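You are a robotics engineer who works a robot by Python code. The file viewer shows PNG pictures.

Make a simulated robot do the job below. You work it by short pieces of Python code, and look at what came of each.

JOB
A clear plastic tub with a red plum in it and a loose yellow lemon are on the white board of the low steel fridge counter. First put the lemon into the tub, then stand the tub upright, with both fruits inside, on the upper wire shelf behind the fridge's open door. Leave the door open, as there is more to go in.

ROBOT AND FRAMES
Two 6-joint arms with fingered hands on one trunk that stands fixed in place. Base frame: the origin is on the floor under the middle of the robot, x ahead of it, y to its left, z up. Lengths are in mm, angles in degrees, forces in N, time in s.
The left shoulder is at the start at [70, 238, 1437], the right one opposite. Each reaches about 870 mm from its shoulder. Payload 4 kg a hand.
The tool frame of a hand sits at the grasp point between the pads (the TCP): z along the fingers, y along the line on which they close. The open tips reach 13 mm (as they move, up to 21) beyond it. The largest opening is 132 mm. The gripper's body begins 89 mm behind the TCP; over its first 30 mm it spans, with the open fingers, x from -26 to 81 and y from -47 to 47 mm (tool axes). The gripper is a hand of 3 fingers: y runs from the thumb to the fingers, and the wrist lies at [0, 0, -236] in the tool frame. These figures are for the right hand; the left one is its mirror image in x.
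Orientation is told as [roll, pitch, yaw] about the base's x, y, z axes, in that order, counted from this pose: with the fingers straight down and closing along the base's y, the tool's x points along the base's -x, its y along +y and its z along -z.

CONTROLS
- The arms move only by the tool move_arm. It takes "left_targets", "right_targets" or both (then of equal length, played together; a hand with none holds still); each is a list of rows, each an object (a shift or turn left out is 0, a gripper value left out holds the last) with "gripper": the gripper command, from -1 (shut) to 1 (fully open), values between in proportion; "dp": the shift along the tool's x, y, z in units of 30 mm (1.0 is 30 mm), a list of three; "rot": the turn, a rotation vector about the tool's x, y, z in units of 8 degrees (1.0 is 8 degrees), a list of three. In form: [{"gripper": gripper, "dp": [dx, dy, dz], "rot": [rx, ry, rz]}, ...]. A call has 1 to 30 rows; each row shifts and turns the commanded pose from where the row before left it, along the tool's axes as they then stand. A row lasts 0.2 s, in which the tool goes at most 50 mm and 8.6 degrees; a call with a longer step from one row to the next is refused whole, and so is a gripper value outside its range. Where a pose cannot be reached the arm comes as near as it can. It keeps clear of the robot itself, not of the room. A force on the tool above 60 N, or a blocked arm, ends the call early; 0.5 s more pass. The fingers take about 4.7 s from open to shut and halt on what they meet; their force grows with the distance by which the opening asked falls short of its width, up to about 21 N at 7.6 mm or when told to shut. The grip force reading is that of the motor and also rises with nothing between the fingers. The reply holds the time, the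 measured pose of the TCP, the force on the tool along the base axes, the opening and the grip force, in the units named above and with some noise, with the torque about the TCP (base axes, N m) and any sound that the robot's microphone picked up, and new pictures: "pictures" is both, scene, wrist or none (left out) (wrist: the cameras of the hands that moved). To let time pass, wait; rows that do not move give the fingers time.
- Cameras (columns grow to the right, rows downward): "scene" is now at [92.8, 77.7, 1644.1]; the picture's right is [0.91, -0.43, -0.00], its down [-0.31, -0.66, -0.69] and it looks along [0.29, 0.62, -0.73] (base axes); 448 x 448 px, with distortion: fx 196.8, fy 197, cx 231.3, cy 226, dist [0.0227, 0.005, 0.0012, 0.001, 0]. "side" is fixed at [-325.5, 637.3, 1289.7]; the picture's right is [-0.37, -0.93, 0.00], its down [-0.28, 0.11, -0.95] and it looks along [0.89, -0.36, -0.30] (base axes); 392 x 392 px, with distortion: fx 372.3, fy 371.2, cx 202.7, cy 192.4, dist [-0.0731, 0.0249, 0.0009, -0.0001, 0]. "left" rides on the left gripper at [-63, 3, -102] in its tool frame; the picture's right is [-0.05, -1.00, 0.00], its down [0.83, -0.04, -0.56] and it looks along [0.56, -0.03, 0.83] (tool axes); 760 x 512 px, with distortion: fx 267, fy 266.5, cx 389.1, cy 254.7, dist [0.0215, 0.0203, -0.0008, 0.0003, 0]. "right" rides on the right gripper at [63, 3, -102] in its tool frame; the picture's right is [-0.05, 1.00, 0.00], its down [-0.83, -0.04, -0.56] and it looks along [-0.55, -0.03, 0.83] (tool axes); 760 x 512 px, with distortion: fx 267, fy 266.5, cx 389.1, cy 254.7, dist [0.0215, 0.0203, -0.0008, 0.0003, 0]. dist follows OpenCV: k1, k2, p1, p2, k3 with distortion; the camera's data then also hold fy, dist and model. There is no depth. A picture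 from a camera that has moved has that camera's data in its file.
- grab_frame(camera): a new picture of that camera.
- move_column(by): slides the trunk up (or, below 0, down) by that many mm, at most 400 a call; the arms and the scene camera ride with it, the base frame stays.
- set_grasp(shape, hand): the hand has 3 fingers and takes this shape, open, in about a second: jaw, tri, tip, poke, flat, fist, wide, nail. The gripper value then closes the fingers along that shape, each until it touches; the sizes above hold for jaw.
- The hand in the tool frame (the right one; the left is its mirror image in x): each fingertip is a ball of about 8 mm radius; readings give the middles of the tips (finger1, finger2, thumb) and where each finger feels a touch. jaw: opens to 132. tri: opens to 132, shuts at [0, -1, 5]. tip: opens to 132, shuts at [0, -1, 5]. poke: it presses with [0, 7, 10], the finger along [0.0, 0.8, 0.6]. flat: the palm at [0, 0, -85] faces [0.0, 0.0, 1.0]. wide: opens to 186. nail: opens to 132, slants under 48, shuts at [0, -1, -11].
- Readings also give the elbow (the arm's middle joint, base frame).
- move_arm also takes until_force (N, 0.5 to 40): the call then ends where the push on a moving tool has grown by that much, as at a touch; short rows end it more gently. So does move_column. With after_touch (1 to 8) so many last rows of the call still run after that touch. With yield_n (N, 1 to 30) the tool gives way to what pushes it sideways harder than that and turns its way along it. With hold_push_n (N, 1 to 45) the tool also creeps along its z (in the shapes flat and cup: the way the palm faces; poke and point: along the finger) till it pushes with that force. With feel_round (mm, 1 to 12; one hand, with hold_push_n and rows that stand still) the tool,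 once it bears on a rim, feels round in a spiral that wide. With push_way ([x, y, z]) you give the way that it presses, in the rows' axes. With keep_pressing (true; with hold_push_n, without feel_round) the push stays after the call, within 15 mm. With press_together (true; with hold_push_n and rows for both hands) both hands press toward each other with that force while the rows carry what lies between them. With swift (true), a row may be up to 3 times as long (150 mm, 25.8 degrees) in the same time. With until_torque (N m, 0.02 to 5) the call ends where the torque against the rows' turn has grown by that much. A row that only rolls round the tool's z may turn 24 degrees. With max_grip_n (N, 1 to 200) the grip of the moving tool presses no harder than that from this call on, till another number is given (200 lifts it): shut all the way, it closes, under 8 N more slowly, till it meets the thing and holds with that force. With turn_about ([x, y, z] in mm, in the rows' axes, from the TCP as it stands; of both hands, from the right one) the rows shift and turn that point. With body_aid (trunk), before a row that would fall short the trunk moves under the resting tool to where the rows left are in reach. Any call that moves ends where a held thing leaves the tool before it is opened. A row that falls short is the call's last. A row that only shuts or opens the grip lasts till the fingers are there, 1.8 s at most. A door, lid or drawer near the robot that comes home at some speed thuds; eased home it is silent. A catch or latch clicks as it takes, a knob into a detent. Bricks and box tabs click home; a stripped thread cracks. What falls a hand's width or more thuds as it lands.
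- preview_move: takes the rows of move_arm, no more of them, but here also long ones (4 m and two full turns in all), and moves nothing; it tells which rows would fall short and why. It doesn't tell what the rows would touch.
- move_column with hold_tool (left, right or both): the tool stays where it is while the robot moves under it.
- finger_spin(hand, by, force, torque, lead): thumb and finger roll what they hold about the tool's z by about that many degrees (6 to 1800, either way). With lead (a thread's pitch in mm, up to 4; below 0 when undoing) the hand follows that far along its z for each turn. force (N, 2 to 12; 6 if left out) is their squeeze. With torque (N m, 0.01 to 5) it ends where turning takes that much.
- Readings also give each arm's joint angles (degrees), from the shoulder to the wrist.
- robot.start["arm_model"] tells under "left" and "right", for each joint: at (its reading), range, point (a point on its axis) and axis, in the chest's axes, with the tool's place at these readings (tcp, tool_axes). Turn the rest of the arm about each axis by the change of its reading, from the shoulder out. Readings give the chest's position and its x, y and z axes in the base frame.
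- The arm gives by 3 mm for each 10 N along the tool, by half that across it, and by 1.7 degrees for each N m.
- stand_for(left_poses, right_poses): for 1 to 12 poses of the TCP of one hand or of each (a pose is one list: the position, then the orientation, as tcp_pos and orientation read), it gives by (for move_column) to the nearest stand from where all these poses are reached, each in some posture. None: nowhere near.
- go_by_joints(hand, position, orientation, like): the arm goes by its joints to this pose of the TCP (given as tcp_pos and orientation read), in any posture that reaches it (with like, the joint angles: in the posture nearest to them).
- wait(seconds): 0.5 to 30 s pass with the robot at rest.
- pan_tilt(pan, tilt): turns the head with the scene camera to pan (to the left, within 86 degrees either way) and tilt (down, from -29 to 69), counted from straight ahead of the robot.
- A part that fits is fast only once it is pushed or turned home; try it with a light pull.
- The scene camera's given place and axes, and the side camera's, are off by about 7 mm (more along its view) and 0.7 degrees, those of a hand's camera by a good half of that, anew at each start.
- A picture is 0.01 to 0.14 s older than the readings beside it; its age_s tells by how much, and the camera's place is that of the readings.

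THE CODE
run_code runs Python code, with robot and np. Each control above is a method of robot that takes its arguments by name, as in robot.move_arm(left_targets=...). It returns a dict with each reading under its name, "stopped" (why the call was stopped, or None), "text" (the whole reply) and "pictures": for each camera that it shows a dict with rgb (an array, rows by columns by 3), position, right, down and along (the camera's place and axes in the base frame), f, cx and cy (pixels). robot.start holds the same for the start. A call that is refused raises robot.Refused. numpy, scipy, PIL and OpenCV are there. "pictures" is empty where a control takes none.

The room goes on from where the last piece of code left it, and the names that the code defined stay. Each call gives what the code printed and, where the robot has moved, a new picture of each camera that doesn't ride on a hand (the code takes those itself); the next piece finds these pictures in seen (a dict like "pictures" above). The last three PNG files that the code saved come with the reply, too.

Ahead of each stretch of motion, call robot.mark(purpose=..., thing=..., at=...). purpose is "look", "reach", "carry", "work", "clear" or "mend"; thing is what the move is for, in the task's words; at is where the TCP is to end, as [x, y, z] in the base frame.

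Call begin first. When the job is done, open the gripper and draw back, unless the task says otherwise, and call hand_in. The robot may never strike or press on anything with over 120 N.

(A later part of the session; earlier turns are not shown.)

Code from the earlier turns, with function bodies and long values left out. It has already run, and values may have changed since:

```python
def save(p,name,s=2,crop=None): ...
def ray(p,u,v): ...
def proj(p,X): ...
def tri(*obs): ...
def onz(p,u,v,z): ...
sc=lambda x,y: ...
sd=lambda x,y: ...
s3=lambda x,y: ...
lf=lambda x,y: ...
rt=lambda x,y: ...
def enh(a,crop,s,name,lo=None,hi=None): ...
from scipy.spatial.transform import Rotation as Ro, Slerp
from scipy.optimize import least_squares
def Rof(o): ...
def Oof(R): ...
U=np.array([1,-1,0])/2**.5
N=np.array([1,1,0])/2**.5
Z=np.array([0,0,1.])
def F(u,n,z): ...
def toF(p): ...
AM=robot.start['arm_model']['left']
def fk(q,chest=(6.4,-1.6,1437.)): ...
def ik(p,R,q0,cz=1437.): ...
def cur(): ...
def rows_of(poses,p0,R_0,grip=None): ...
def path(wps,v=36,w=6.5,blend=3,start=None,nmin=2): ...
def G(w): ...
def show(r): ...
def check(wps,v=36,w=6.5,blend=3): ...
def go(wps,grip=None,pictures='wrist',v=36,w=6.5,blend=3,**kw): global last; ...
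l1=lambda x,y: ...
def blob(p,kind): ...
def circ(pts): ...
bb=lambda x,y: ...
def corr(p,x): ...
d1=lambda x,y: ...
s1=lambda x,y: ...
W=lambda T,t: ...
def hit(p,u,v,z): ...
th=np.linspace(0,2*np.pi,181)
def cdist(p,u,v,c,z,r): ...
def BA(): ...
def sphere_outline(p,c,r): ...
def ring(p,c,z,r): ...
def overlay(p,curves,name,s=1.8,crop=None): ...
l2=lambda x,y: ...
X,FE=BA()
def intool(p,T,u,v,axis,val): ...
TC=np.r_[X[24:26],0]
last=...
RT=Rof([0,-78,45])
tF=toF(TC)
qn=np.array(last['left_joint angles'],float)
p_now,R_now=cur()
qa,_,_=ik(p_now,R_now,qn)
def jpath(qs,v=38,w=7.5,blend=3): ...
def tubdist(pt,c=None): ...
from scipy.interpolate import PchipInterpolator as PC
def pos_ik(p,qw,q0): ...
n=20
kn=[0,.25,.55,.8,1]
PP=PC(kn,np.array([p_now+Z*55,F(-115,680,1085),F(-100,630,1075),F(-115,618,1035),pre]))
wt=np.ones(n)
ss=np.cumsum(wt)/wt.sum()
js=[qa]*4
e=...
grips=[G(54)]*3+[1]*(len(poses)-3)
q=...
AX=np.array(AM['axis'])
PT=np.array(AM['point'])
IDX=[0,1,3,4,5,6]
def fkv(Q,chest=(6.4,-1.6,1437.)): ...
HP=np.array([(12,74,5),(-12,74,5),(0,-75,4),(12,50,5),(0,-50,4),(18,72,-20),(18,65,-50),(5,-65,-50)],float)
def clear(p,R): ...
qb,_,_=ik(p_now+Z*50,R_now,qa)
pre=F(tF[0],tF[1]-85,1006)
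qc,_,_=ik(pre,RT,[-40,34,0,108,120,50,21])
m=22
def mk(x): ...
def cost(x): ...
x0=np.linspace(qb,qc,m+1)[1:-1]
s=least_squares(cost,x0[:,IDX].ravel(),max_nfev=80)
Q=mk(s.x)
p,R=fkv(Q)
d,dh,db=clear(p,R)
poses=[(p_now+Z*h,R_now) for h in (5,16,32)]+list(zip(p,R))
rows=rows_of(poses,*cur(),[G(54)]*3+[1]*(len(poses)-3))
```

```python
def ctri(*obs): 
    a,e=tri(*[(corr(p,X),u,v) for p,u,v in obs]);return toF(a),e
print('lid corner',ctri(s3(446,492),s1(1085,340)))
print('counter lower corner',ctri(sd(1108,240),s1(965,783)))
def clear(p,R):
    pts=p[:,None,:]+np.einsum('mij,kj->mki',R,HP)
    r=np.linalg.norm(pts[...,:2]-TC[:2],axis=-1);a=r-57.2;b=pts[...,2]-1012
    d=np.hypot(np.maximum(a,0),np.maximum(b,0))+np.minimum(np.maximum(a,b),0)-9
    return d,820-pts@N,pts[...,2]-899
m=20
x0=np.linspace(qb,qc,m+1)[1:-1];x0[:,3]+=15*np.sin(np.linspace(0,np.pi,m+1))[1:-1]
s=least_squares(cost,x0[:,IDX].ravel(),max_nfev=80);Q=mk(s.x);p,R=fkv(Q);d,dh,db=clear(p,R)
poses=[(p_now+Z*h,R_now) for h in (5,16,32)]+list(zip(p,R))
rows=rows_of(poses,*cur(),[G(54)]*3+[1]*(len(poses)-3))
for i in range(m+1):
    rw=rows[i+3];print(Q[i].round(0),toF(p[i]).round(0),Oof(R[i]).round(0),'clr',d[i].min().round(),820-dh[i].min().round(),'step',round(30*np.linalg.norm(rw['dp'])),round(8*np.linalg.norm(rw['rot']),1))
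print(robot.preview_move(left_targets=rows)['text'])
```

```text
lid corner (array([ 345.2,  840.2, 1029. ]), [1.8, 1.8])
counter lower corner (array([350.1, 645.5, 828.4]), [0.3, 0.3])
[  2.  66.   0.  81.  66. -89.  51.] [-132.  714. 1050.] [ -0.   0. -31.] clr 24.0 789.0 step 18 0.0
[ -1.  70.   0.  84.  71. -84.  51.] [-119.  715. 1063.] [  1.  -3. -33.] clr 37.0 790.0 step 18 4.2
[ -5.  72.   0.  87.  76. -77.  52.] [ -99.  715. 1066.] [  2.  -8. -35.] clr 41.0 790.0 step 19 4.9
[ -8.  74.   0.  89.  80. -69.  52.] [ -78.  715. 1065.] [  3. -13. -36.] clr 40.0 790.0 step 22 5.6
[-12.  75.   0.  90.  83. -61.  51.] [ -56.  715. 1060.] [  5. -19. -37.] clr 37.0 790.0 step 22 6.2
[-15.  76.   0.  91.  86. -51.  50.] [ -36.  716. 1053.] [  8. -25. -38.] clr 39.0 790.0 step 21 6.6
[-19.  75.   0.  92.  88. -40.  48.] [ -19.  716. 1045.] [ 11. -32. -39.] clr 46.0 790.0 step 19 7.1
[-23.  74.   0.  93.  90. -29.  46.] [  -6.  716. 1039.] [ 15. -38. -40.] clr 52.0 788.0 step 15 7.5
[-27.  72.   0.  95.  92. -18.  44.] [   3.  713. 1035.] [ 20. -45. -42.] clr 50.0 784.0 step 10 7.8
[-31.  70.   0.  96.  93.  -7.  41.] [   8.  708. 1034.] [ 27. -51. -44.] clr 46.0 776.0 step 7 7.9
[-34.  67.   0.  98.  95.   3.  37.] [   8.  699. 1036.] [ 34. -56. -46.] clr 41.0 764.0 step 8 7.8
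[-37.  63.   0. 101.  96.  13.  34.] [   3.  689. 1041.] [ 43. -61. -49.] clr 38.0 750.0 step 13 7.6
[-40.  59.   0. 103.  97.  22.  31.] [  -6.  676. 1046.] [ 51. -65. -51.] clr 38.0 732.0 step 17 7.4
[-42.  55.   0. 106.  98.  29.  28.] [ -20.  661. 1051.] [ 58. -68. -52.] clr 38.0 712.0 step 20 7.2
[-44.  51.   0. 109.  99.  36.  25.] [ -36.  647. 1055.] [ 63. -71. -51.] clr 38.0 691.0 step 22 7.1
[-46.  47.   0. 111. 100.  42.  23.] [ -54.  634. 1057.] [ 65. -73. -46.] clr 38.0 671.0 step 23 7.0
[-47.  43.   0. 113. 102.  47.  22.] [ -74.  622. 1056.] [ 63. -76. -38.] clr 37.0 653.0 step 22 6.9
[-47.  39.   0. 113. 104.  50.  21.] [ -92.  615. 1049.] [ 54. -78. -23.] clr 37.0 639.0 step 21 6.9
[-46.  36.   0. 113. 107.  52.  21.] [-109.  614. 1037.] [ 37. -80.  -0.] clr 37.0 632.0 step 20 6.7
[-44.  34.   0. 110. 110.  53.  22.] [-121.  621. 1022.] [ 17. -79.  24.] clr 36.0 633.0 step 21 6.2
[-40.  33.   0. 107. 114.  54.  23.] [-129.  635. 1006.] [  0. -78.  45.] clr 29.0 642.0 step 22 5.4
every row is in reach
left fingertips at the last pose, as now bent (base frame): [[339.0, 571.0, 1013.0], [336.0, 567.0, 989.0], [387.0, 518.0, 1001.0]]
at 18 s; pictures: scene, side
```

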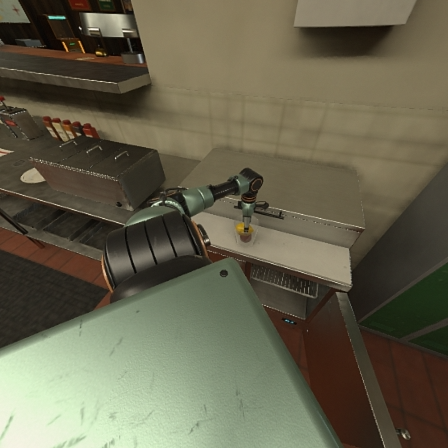

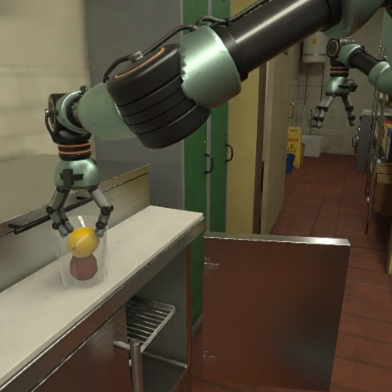

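```python
robot.mark(purpose='clear',thing='lemon',at=[float(v) for v in p[0]])
last=robot.move_arm(left_targets=rows_of(poses[:4],*cur(),G(52)));show(last);print(last.get('left_touch'))
if not last.get('left_touch') or all(t is None for t in last['left_touch']):
    rows=rows_of(poses[4:],*cur(),1)
    t=robot.preview_move(left_targets=rows)['text'];print(t)
    if 'every row' in t:
        robot.mark(purpose='reach',thing='tub',at=[float(TC[0]),float(TC[1]),982])
        last=robot.move_arm(left_targets=rows,pictures='wrist');print(last['text'])
L4=robot.grab_frame(camera='left')['pictures']['left'];L4['kind']='left';T4=cur();c4=corr(L4,X)
overlay(L4,[(ring(c4,X[24:26],X[27],X[29]),'blue'),(ring(c4,X[24:26],X[26],X[28]),'blue')],'left.png');save(L4,'left_raw.png',1.8)
```

```text
{'stopped': 'stopped in row 4 (left hand): the held thing left the tool; the commanded pose is now the measured one', 'time_s': 19.1, 'left_tcp_pos': [412.2, 599.7, 1030.4], 'left_orientation': [0.3, 0.3, -31.0], 'left_contact_force': [0.9, 0.0, 0.3], 'left_torque': [0.01, -0.01, -0.02], 'left_grip_width': 51.9, 'left_finger_force': 0.0, 'left_joint angles': [1.0, 64.0, 0.0, 81.2, 63.8, -86.9, 51.1], 'left_elbow': [101.4, 526.8, 1298.6], 'chest position': [3.6, 0.4, 1436.8]}
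None
left hand would fall short: row 10, 11, 12, 13, 14, 15, 16, 17, 18 (row 10: the arm can't take that pose from this posture; short by 4.0 mm and 3.0 degrees; another posture of the arm reaches the last pose; with body_aid the robot looks for a place from which the rows are in reach)
left fingertips at the last pose, as now bent (base frame): [[341.0, 568.0, 1017.0], [336.0, 565.0, 993.0], [386.0, 517.0, 1005.0]]
at 19 s; pictures: scene, side, left.png, left_raw.png
```

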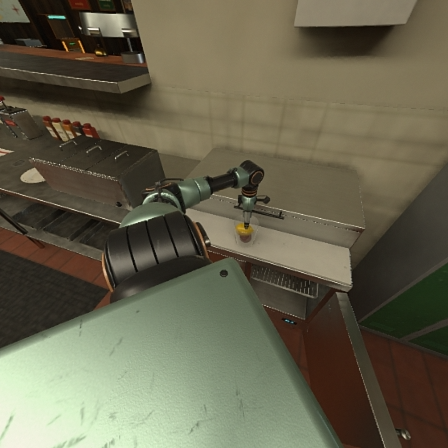

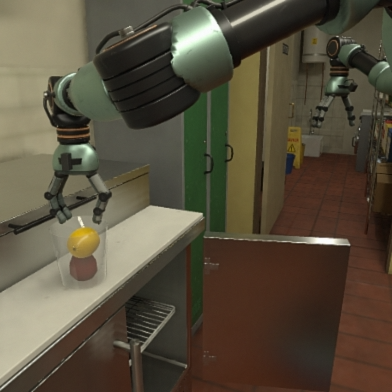

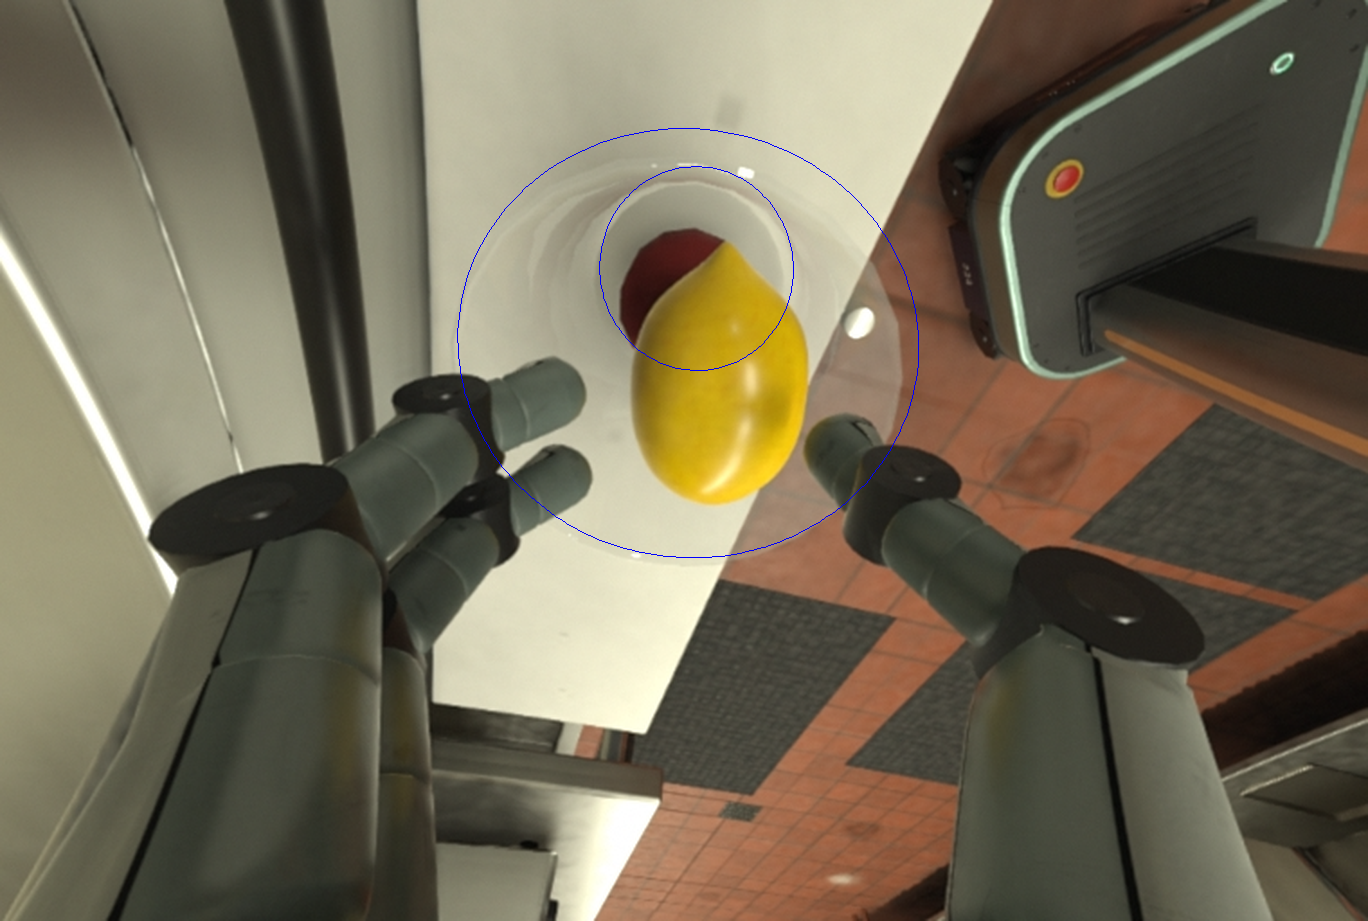

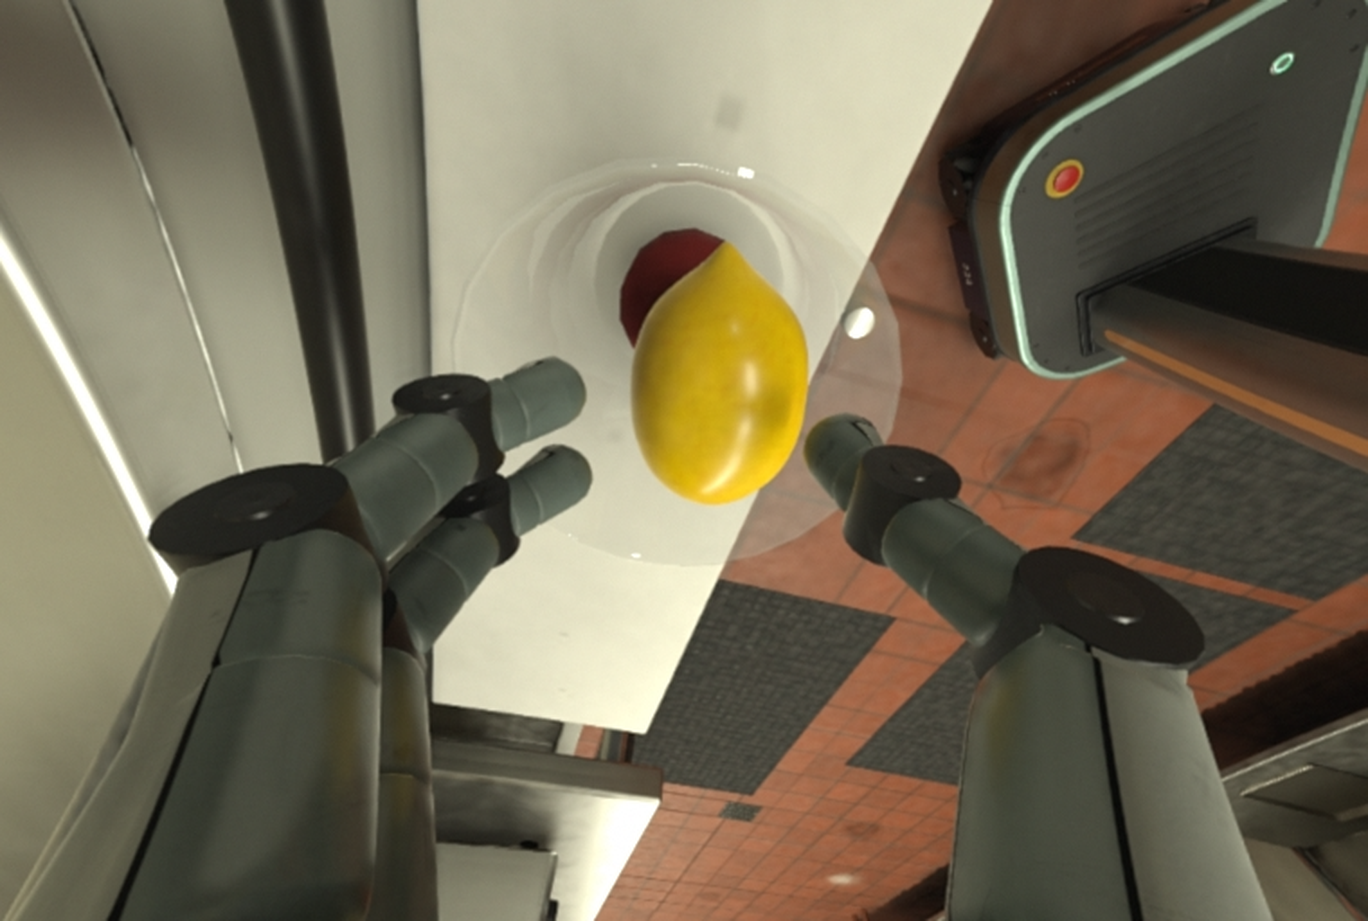

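```python
l4=lambda x,y:(L4,x/1.8-.5,y/1.8-.5)
pts4=[(453,340),(470,275),(520,207),(600,166),(680,157),(750,166),(820,205),(880,285),(902,370),(770,553),(700,566),(637,559),(570,536)]
for z in (1005,1008,1011.6): print(z,circ([onz(c4,*l4(*q)[1:],z) for q in pts4]))
print(circ([onz(c4,*l4(*q)[1:],891) for q in [(594,275),(610,228),(650,192),(700,183),(750,204),(778,245),(786,285)]]))
TC=np.array([413.,605.5,0]);tF=toF(TC)
p_now,R_now=cur();qa,_,_=ik(p_now,R_now,last['left_joint angles'])
qb,_,_=ik(p_now+Z*22,R_now,qa)
pre=F(tF[0],tF[1]-85,1004);qc,_,_=ik(pre,RT,qc)
s=least_squares(cost,s.x,max_nfev=60);Q=mk(s.x)
from scipy.interpolate import CubicSpline
cs_=CubicSpline(np.arange(m+1),Q);k0=np.interp(0,Q[:15,5],np.arange(15));print(k0)
ks=np.r_[np.linspace(0,k0-.52,10),np.linspace(k0+.52,m-.4,10),m]
QQ=cs_(ks);p,R=fkv(QQ);print(QQ[:,5].round(1))
poses=[(p_now+Z*8,R_now)]+list(zip(p,R))
for dz in (-1.5,-1,-.5,0,.5,1,1.5):
    # small turn about the axis across the wrist's bend, at the crossing
    zc=(R[9][:,2]+R[10][:,2]);zc/=np.linalg.norm(zc);bend=R[10][:,2]-R[9][:,2];bend/=np.linalg.norm(bend)
    ps=[(a,Ro.from_rotvec(bend*np.radians(dz)*np.exp(-((i-10.5)/4)**2)).as_matrix()@b) for i,(a,b) in enumerate(poses)]
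    rows=rows_of(ps,*cur(),1)
    print(dz,max(8*np.linalg.norm(r_['rot']) for r_ in rows).round(2),robot.preview_move(left_targets=rows)['text'][:170])
```

```text
1005 (array([412.5, 606.5,  60.3]), np.float64(1.2))
1008 (array([413.8, 605.5,  58.8]), np.float64(1.1))
1011.6 (array([415.5, 604.4,  57. ]), np.float64(1.1))
(array([414.3, 605.5,  44.8]), np.float64(0.4))
9.574563923817397
[-88.2 -83.  -76.2 -68.1 -58.9 -48.9 -38.3 -27.3 -16.2  -5.3   5.3  15.3
  24.2  31.9  38.5  43.9  48.   51.   52.9  53.7  53.8]
-1.5 8.0 left hand would fall short: row 12, 13, 14, 15, 16, 17, 18, 21, 22 (row 12: the arm can't take that pose from this posture; short by 8.0 mm and 6.0 degrees; another postu
-1 8.0 left hand would fall short: row 12 (row 12: the arm can't take that pose from this posture; short by 7.0 mm and 6.0 degrees; another posture of the arm reaches the last p
-0.5 8.0 every row is in reach
left fingertips at the last pose, as now bent (base frame): [[336.0, 573.0, 1015.0], [332.0, 570.0, 991.0], [382.0, 522.0, 1004.0]]
0 8.0 left hand would fall short: row 12, 13, 14, 15, 16, 17, 18, 19, 20 (row 12: the arm can't take that pose from this posture; short by 8.0 mm and 6.0 degrees; another postu
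0.5 8.0 left hand would fall short: row 12, 13, 14, 15, 16, 17, 18, 19 (row 12: the arm can't take that pose from this posture; short by 8.0 mm and 6.0 degrees; another posture o
1 8.0 left hand would fall short: row 12, 13, 14, 15, 16, 17, 18, 19 (row 12: the arm can't take that pose from this posture; short by 9.0 mm and 6.0 degrees; another posture o
1.5 8.0 left hand would fall short: row 12, 13, 14, 15, 16, 17, 18 (row 12: the arm can't take that pose from this posture; short by 9.0 mm and 7.0 degrees; another posture of th
at 19 s; pictures: scene, side
```

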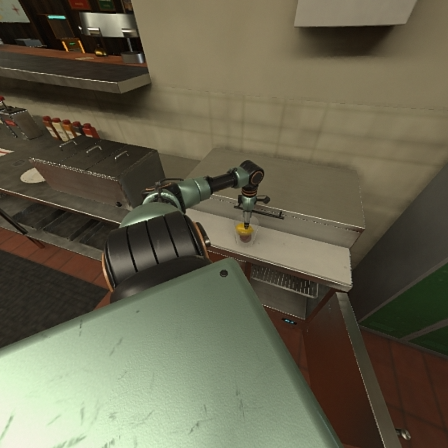

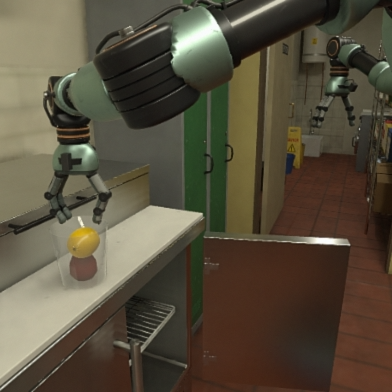

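```python
TC=np.array([415.,605,0]);tF=toF(TC)
for a,b in [(3,16),(4,16),(5,16),(4,15),(5,14),(4,17),(6,17),(7,17),(7,18)]:
    Ql=np.linspace(Q[a],Q[b],30);p,R=fkv(Ql);d,dh,db=clear(p,R)
    print(a,b,'tub',d.min().round(),'nmax',820-dh.min().round(),'zmin',p[:,2].min().round(),'umax',(p@U).max().round(),Q[a].round(),Q[b].round())
```

```text
3 16 tub 26.0 nmax 790.0 zmin 1016.0 umax 53.0 [ -9.  75.   0.  89.  80. -68.  52.] [-48.  43.   0. 113. 101.  46.  22.]
4 16 tub 31.0 nmax 790.0 zmin 1021.0 umax 49.0 [-12.  76.   0.  90.  83. -59.  51.] [-48.  43.   0. 113. 101.  46.  22.]
5 16 tub 30.0 nmax 790.0 zmin 1024.0 umax 44.0 [-16.  76.   0.  91.  86. -49.  49.] [-48.  43.   0. 113. 101.  46.  22.]
4 15 tub 35.0 nmax 790.0 zmin 1022.0 umax 45.0 [-12.  76.   0.  90.  83. -59.  51.] [-47.  47.   0. 112. 100.  42.  23.]
5 14 tub 36.0 nmax 790.0 zmin 1026.0 umax 36.0 [-16.  76.   0.  91.  86. -49.  49.] [-45.  51.   0. 109.  99.  37.  25.]
4 17 tub 22.0 nmax 790.0 zmin 1021.0 umax 52.0 [-12.  76.   0.  90.  83. -59.  51.] [-48.  39.   0. 113. 104.  50.  22.]
6 17 tub 21.0 nmax 790.0 zmin 1025.0 umax 38.0 [-20.  75.   0.  92.  88. -39.  48.] [-48.  39.   0. 113. 104.  50.  22.]
7 17 tub 21.0 nmax 787.0 zmin 1026.0 umax 29.0 [-24.  74.   0.  94.  90. -28.  46.] [-48.  39.   0. 113. 104.  50.  22.]
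7 18 tub 10.0 nmax 787.0 zmin 1027.0 umax 29.0 [-24.  74.   0.  94.  90. -28.  46.] [-47.  37.   0. 112. 107.  52.  22.]
at 19 s; pictures: none, as the robot has not moved
```

```python
p,R=fkv(Q)
poses=[(p_now+Z*8,R_now)]+list(zip(p[:5],R[:5]))
rows=rows_of(poses,*cur(),[G(52),G(70),G(85),G(85),G(85),G(85)])
t=robot.preview_move(left_targets=rows)['text'];print(t);assert 'every row' in t
robot.mark(purpose='reach',thing='tub',at=[415,605,982])
last=robot.move_arm(left_targets=rows);show(last);assert last['stopped'] is None
d,dh,db=clear(*fkv(np.linspace(last['left_joint angles'],Q[15],30)));print(d.min(),820-dh.min());assert d.min()>25
last=robot.go_by_joints(hand='left',position=[float(v) for v in p[15]],orientation=[float(v) for v in Oof(R[15])],like=[float(v) for v in Q[15]]);show(last)
assert last['stopped'] is None and last['left_joint angles'][5]>20
pre=F(tF[0],tF[1]-83,1003)
rows=rows_of(list(zip(p[16:-1],R[16:-1]))+[(p[-1]*.7+p[-2]*.3,RT),(pre,RT)],*cur(),1)
t=robot.preview_move(left_targets=rows)['text'];print(t);assert 'every row' in t
last=robot.move_arm(left_targets=rows,pictures='wrist');show(last)
L5=last['pictures']['left'];L5['kind']='left';T5=cur();c5=corr(L5,X)
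overlay(L5,[(ring(c5,TC,X[27],X[29]),'blue'),(ring(c5,TC,X[26],X[28]),'blue')],'left.png');save(L5,'left_raw.png',1.8)
```

```text
every row is in reach
left fingertips at the last pose, as now bent (base frame): [[497.0, 563.0, 1061.0], [480.0, 578.0, 1053.0], [449.0, 515.0, 1051.0]]
{'stopped': None, 'time_s': 20.9, 'left_tcp_pos': [467.3, 543.9, 1058.8], 'left_orientation': [5.9, -19.4, -37.6], 'left_contact_force': [-0.2, 0.0, -0.6], 'left_torque': [0.01, 0.0, -0.01], 'left_grip_width': 82.8, 'left_finger_force': 0.0, 'left_joint angles': [-14.6, 78.1, 0.0, 91.8, 85.2, -56.6, 52.1], 'left_elbow': [80.1, 554.7, 1365.7], 'chest position': [3.4, 2.1, 1437.0]}
35.78458162383236 787.2638758667091
{'stopped': None, 'time_s': 24.1, 'left_tcp_pos': [402.5, 483.5, 1054.3], 'left_orientation': [63.8, -73.4, -45.2], 'left_contact_force': [0.4, -0.1, 0.0], 'left_torque': [-0.01, -0.01, 0.01], 'left_grip_width': 82.9, 'left_finger_force': 0.1, 'left_joint angles': [-47.3, 46.6, 0.0, 112.2, 99.7, 42.5, 23.0], 'left_elbow': [-73.0, 469.6, 1268.7], 'chest position': [3.2, 1.8, 1437.4]}
every row is in reach
left fingertips at the last pose, as now bent (base frame): [[328.0, 587.0, 1014.0], [324.0, 584.0, 991.0], [397.0, 513.0, 1002.0]]
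{'stopped': None, 'time_s': 25.6, 'left_tcp_pos': [357.7, 547.3, 1002.4], 'left_orientation': [1.0, -78.2, 44.0], 'left_contact_force': [-0.2, 0.2, -0.1], 'left_torque': [0.04, -0.02, -0.02], 'left_grip_width': 132.1, 'left_finger_force': 0.1, 'left_joint angles': [-40.1, 33.8, 0.0, 106.4, 113.8, 53.7, 23.6], 'left_elbow': [-79.5, 416.9, 1214.7], 'chest position': [3.6, 1.7, 1437.4]}
at 26 s; pictures: scene, side, left.png, left_raw.png
```

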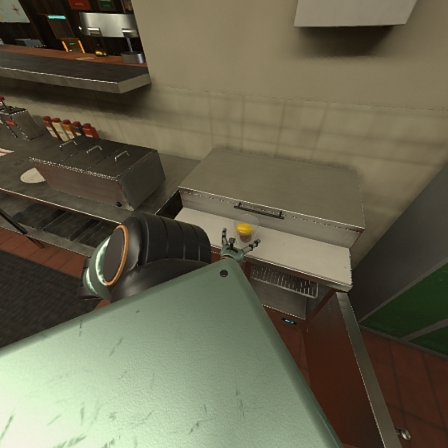

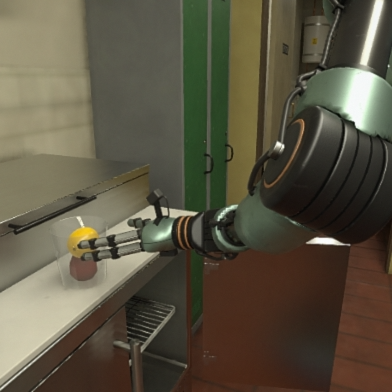

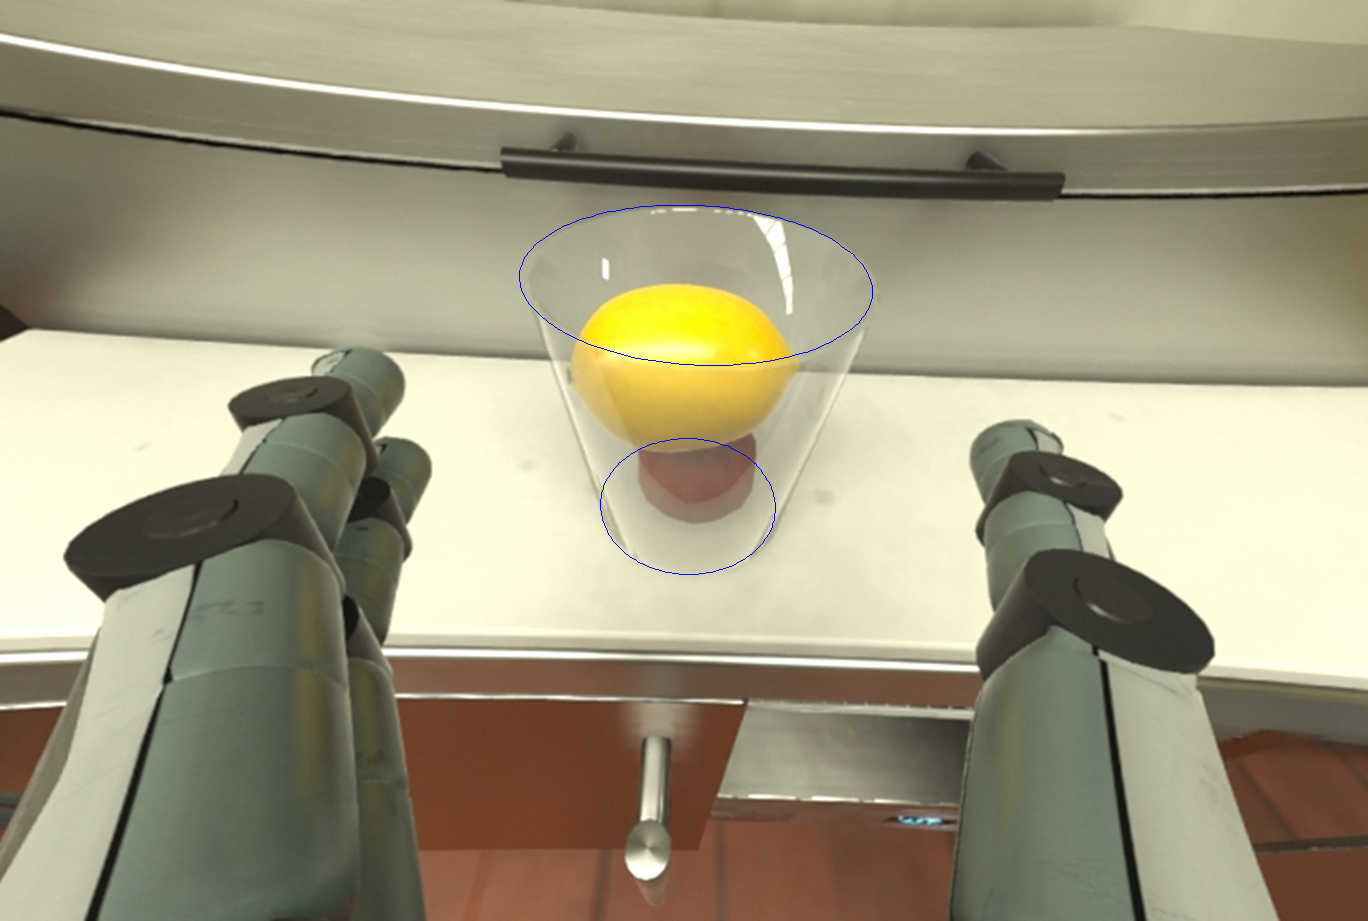

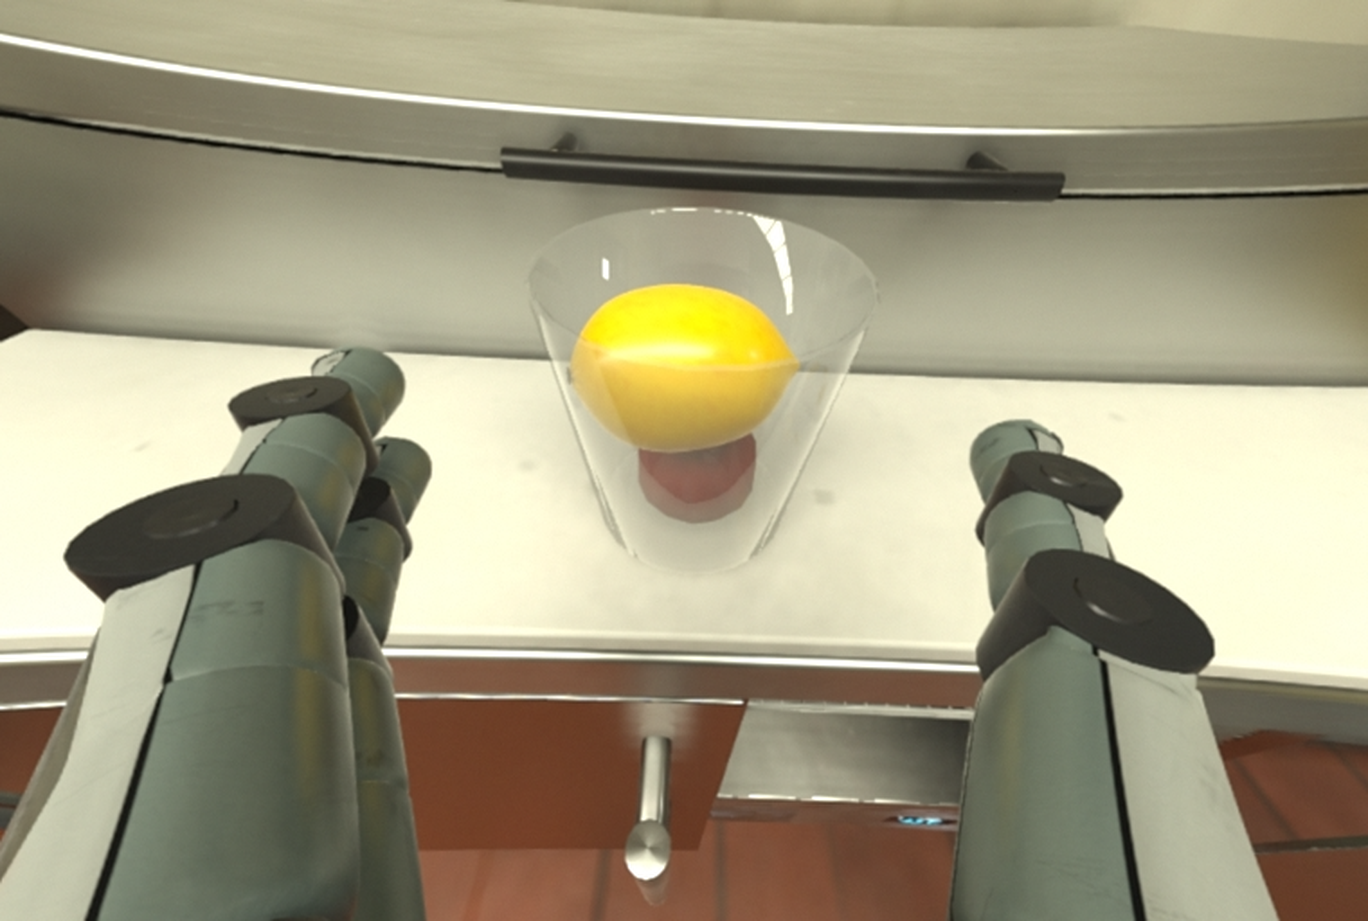

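```python
l5=lambda x,y:(L5,x/1.8-.5,y/1.8-.5)
for z in (1009,1010,1011.6):
    cc=circ([onz(c5,*l5(*q)[1:],z) for q in [(527,278),(560,233),(620,212),(690,207),(770,215),(840,243),(879,292),(850,338),(780,362),(700,367),(620,358),(548,317)]]);print(z,cc,toF(np.r_[cc[0][:2],0]))
TC=F(-132.5,721.5,0)
gp=F(-133,725,982)
robot.mark(purpose='reach',thing='tub',at=[float(v) for v in gp])
rows=rows_of(path([(F(-133,665,995),RT),(gp,RT)],v=18),*cur(),1)+[{},{'gripper':G(94)},{},{}]
t=robot.preview_move(left_targets=rows)['text'];print(t);assert 'every row' in t
last=robot.move_arm(left_targets=rows,max_grip_n=12,pictures='wrist');print(last['text'])
L6=last['pictures']['left'];L6['kind']='left';T6=cur();c6=corr(L6,X)
overlay(L6,[(ring(c6,TC,1010.5,X[29]),'blue'),(ring(c6,TC,X[26],X[28]),'blue')],'left.png')
save(robot.grab_frame(camera='side')['pictures']['side'],'side_c.png',6,(20,160,220,320))
```

```text
1009 (array([420. , 606.9,  59.2]), np.float64(1.4)) [-132.2  726.1    0. ]
1010 (array([418.3, 605.3,  58.4]), np.float64(1.4)) [-132.2  723.8    0. ]
1011.6 (array([415.8, 602.8,  57.1]), np.float64(1.4)) [-132.2  720.3    0. ]
every row is in reach
left fingertips at the last pose, as now bent (base frame): [[371.0, 664.0, 994.0], [368.0, 660.0, 970.0], [474.0, 556.0, 982.0]]
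time_s: 28.8
left_tcp_pos: [418.7, 604.4, 983.0]
left_orientation: [0.1, -77.6, 44.8]
left_contact_force: [0.0, -0.2, 0.3]
left_mean force: [-0.24, 0.02, -0.05]
left_torque: [-0.03, 0.0, 0.02]
left_grip_width: 101.1
left_finger_force: 12.1
left_shape: jaw
left_fingertips: [[-11.4, 56.7, 5.2], [12.2, 56.9, 6.5], [0.1, -60.1, 4.8]]
left_touch: [[-12.9, 53.4, -3.7], [10.6, 51.8, 0.4], [-1.2, -53.9, -6.1]]
left_joint angles: [-27.1, 36.6, 0.0, 91.5, 117.5, 45.3, 24.6]
left_elbow: [-22.5, 429.5, 1192.2]
right_tcp_pos: [656.4, -236.9, 1160.3]
right_orientation: [-0.1, 0.1, -0.1]
right_contact_force: [0.3, -0.4, 0.2]
right_mean force: [-0.04, -0.14, -0.06]
right_torque: [-0.01, -0.02, 0.02]
right_grip_width: 131.7
right_finger_force: 0.2
right_shape: jaw
right_fingertips: [[11.5, 74.0, 4.1], [-12.5, 74.0, 5.2], [-0.3, -75.0, 3.9]]
right_joint angles: [57.3, 0.0, 0.0, 58.2, 0.0, -115.5, -90.0]
right_elbow: [356.2, -239.0, 1290.7]
left joints allow a turn about the tool's z of: [190.0, -140.0]
trunk travel left (down, up): [-883.0, 57.0]
chest position: [3.9, 1.1, 1436.6]
chest axes: [[1.0, 0.0, -0.0024], [0.0, 1.0, -0.0008], [0.0024, 0.0008, 1.0]]
head pan, tilt: [64.8, 46.4]
at 29 s; pictures: scene, side, left.png, side_c.png
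```

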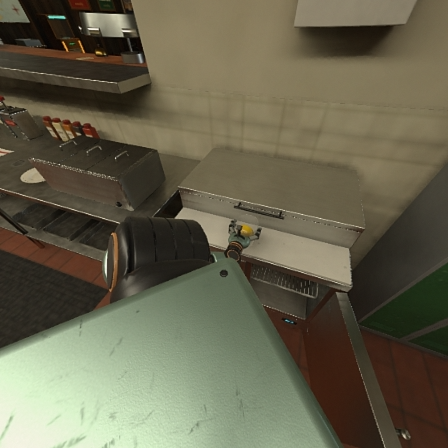

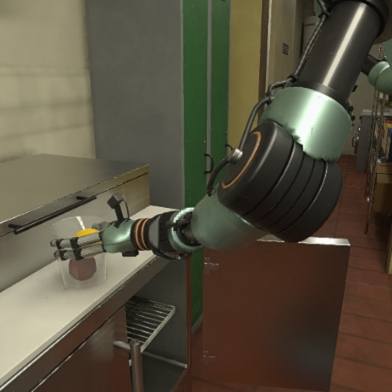

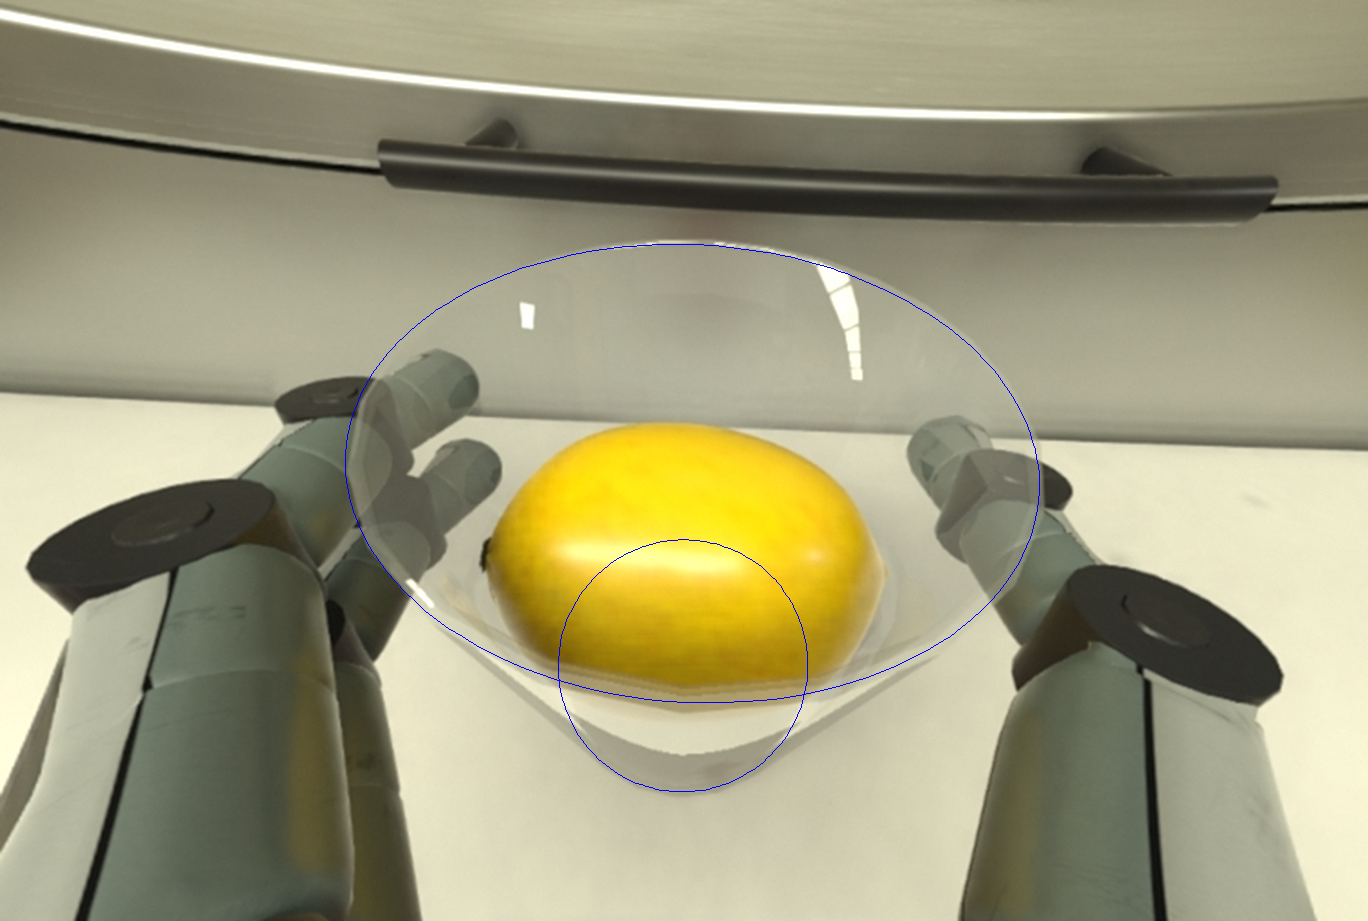

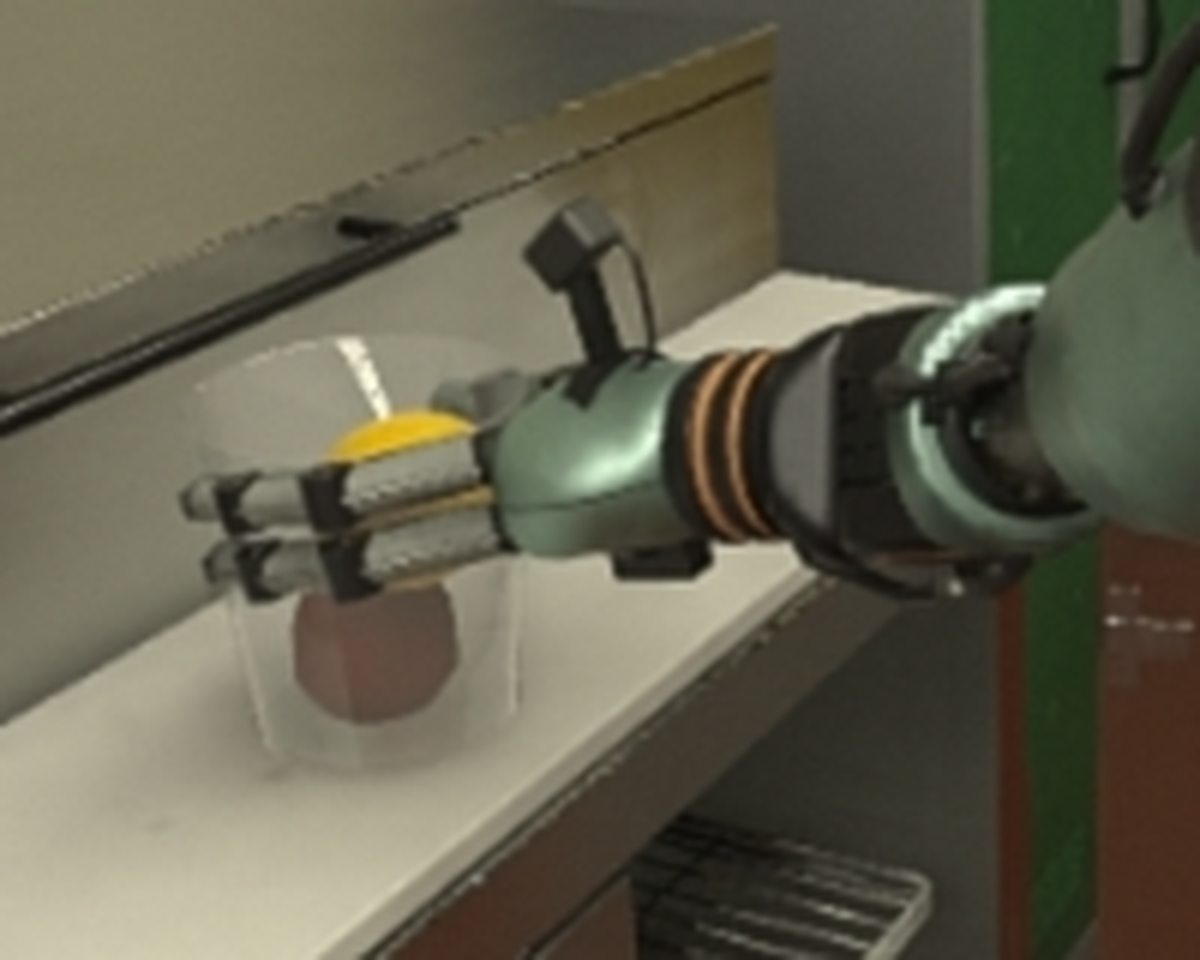

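```python
RO=Rof([0,-77.8,35])
wp=[(F(-130,718,1022),Rof([0,-77.8,45])),(F(-75,620,1024),Rof([0,-77.8,41])),(F(50,552,1012),RO)]
check(wp,v=26)
robot.mark(purpose='carry',thing='tub',at=[float(v) for v in F(85,835,635)])
r=go(wp,v=26)
L7=r['pictures']['left'];L7['kind']='left';T7=cur();c7=corr(L7,X)
def tubrings(c,T):
    out=[]
    for z,rr in ((1010.5,X[29]),(X[26],X[28])):
        w=np.c_[TC[0]+rr*np.cos(th),TC[1]+rr*np.sin(th),0*th+z];loc=(w-T6[0])@T6[1];out.append((proj(c,T[0]+loc@T[1].T),'blue'))
    return out
overlay(L7,tubrings(c7,T7),'left.png')
```

```text
[418. 603. 992.] [-131.  722.  992.] [-28.  38.   0.  93. 119.  46.  23.] 0.0 el [-320.  291. 1199.] wr [-131.  491. 1043.]
[ 416.  599. 1008.] [-129.  718. 1008.] [-30.  40.   0.  97. 123.  49.  22.] 0.0 el [-331.  294. 1210.] wr [-130.  487. 1058.]
[ 412.  584. 1017.] [-122.  704. 1017.] [-32.  40.   0. 101. 123.  51.  20.] 0.0 el [-337.  289. 1214.] wr [-124.  473. 1067.]
[ 406.  565. 1022.] [-112.  687. 1022.] [-34.  39.   0. 105. 123.  52.  18.] 0.0 el [-340.  279. 1213.] wr [-118.  456. 1072.]
[ 400.  542. 1023.] [-101.  666. 1023.] [-35.  36.   0. 107. 120.  52.  17.] 0.0 el [-338.  261. 1207.] wr [-109.  435. 1073.]
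[ 394.  519. 1023.] [ -89.  645. 1023.] [-36.  32.   0. 110. 118.  51.  14.] 0.0 el [-333.  241. 1200.] wr [-101.  414. 1073.]
[ 391.  496. 1023.] [ -74.  627. 1023.] [-37.  28.   0. 112. 115.  50.  12.] 0.0 el [-324.  220. 1191.] wr [ -90.  397. 1073.]
[ 393.  473. 1022.] [ -57.  612. 1022.] [-36.  23.   0. 113. 112.  48.   9.] 0.0 el [-311.  198. 1181.] wr [ -76.  382. 1072.]
[ 398.  450. 1020.] [ -37.  599. 1020.] [-35.  17.   0. 113. 109.  45.   7.] 0.0 el [-292.  178. 1170.] wr [ -60.  369. 1070.]
[ 404.  427. 1018.] [ -16.  588. 1018.] [-34.  12.   0. 113. 106.  42.   4.] 0.0 el [-271.  159. 1161.] wr [ -43.  358. 1068.]
[ 411.  404. 1016.] [   5.  576. 1016.] [-33.   7.   0. 112. 102.  39.   2.] 0.0 el [-250.  140. 1154.] wr [ -26.  348. 1066.]
[ 418.  381. 1014.] [  26.  565. 1014.] [-32.   2.   0. 112.  98.  36.   1.] 0.0 el [-227.  123. 1150.] wr [  -9.  337. 1064.]
[ 423.  364. 1013.] [  42.  556. 1013.] [-32.  -2.   0. 111.  95.  34.   0.] 0.0 el [-211.  111. 1148.] wr [   3.  328. 1063.]
[ 426.  355. 1012.] [  50.  552. 1012.] [-31.  -3.   0. 111.  94.  33.   0.] 0.0 el [-202.  105. 1148.] wr [  10.  324. 1062.]
every row is in reach
left fingertips at the last pose, as now bent (base frame): [[399.0, 408.0, 1022.0], [396.0, 405.0, 998.0], [464.0, 311.0, 1010.0]]
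{'stopped': None, 'time_s': 32.7, 'left_tcp_pos': [424.5, 356.5, 1010.9], 'left_orientation': [-0.6, -77.8, 35.5], 'left_contact_force': [-0.2, 0.4, -2.6], 'left_torque': [0.04, 0.01, -0.02], 'left_grip_width': 96.8, 'left_finger_force': 7.5, 'left_joint angles': [-31.4, -3.2, 0.0, 110.8, 93.1, 33.1, 1.2], 'left_elbow': [-71.3, 220.4, 1149.5], 'chest position': [2.6, 0.5, 1436.4]}
  > left_touch: [[-12.0, 50.3, 1.5], [11.1, 50.5, -0.8], [-0.4, -53.7, -7.6]]
  > left joints allow a turn about the tool's z of: [170.0, -170.0]
at 33 s; pictures: scene, side, left.png
```

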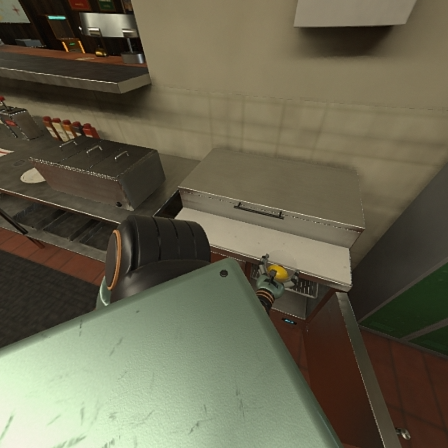

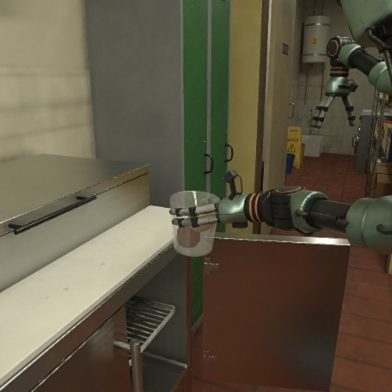

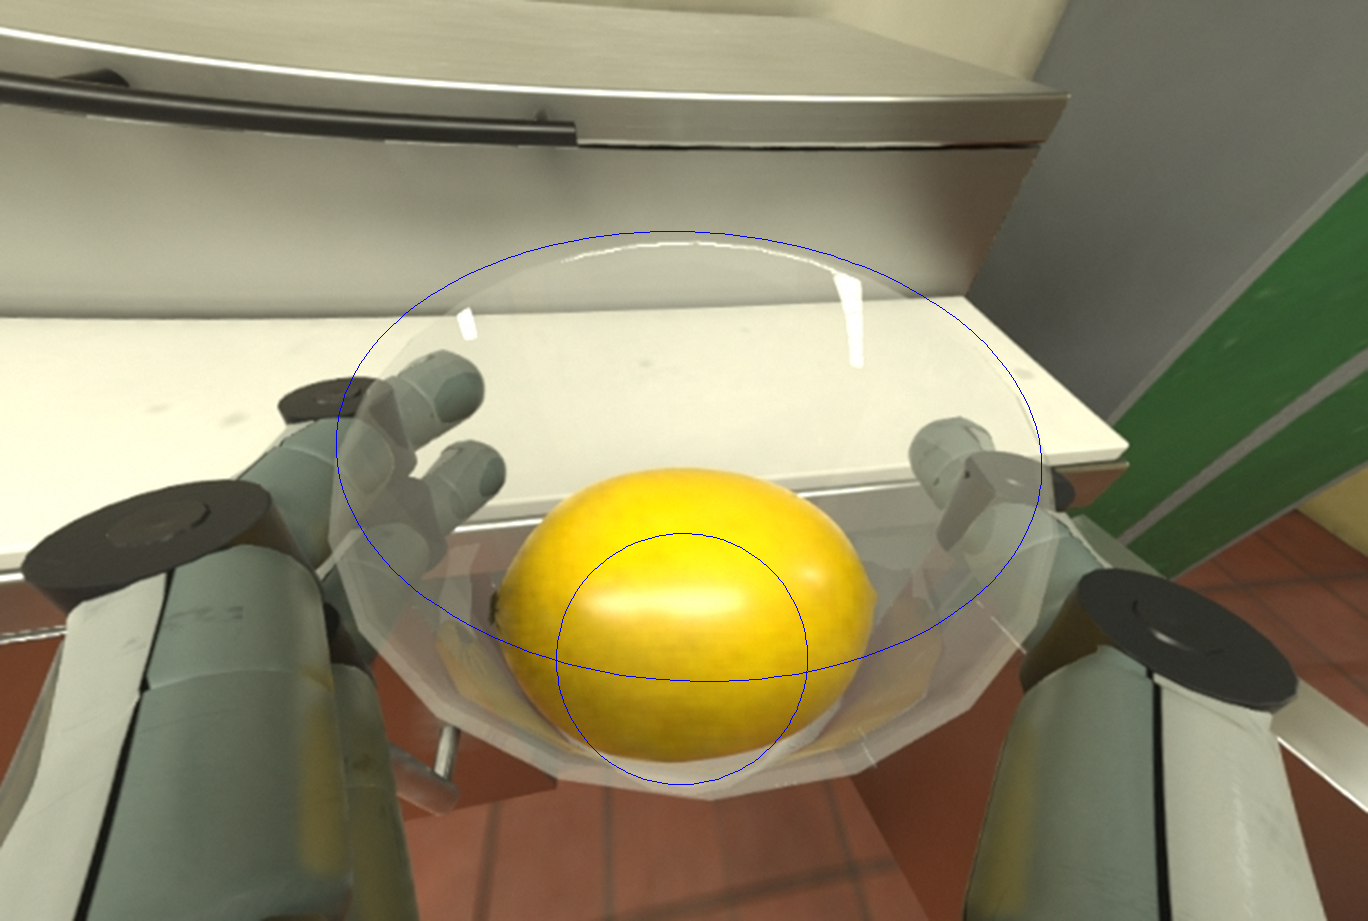

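```python
last=robot.move_arm(left_targets=[{'gripper':-1}],max_grip_n=15,pictures='both');show(last);print(last.get('left_touch'))
L8=robot.grab_frame(camera='left')['pictures']['left'];L8['kind']='left';T8=cur();c8=corr(L8,X)
D8=robot.grab_frame(camera='side')['pictures']['side'];D8['kind']='side'
save(L8,'left_raw.png',1.8)
g2=np.mean([robot.grab_frame(camera='side')['pictures']['side']['rgb'].astype(float) for i in range(3)],0)
enh(g2,(155,175,245,270),12,'b.png',20,220)
overlay(D8,tubrings(corr(D8,X),T8),'side_c.png',12,(155,175,245,270))
```

```text
{'stopped': None, 'time_s': 33.4, 'left_tcp_pos': [424.5, 356.6, 1010.9], 'left_orientation': [-0.7, -77.8, 35.6], 'left_contact_force': [0.1, 0.2, -1.7], 'left_torque': [0.02, 0.0, 0.03], 'left_grip_width': 96.1, 'left_finger_force': 15.2, 'left_joint angles': [-31.4, -3.2, 0.0, 110.8, 93.1, 33.1, 1.2], 'left_elbow': [-71.3, 220.4, 1149.5], 'chest position': [2.5, 0.7, 1436.4]}
[[-11.5, 51.4, 2.0], [11.1, 49.6, 0.5], [-0.2, -52.2, -9.1]]
at 33 s; pictures: scene, side, left_raw.png, b.png, side_c.png
```

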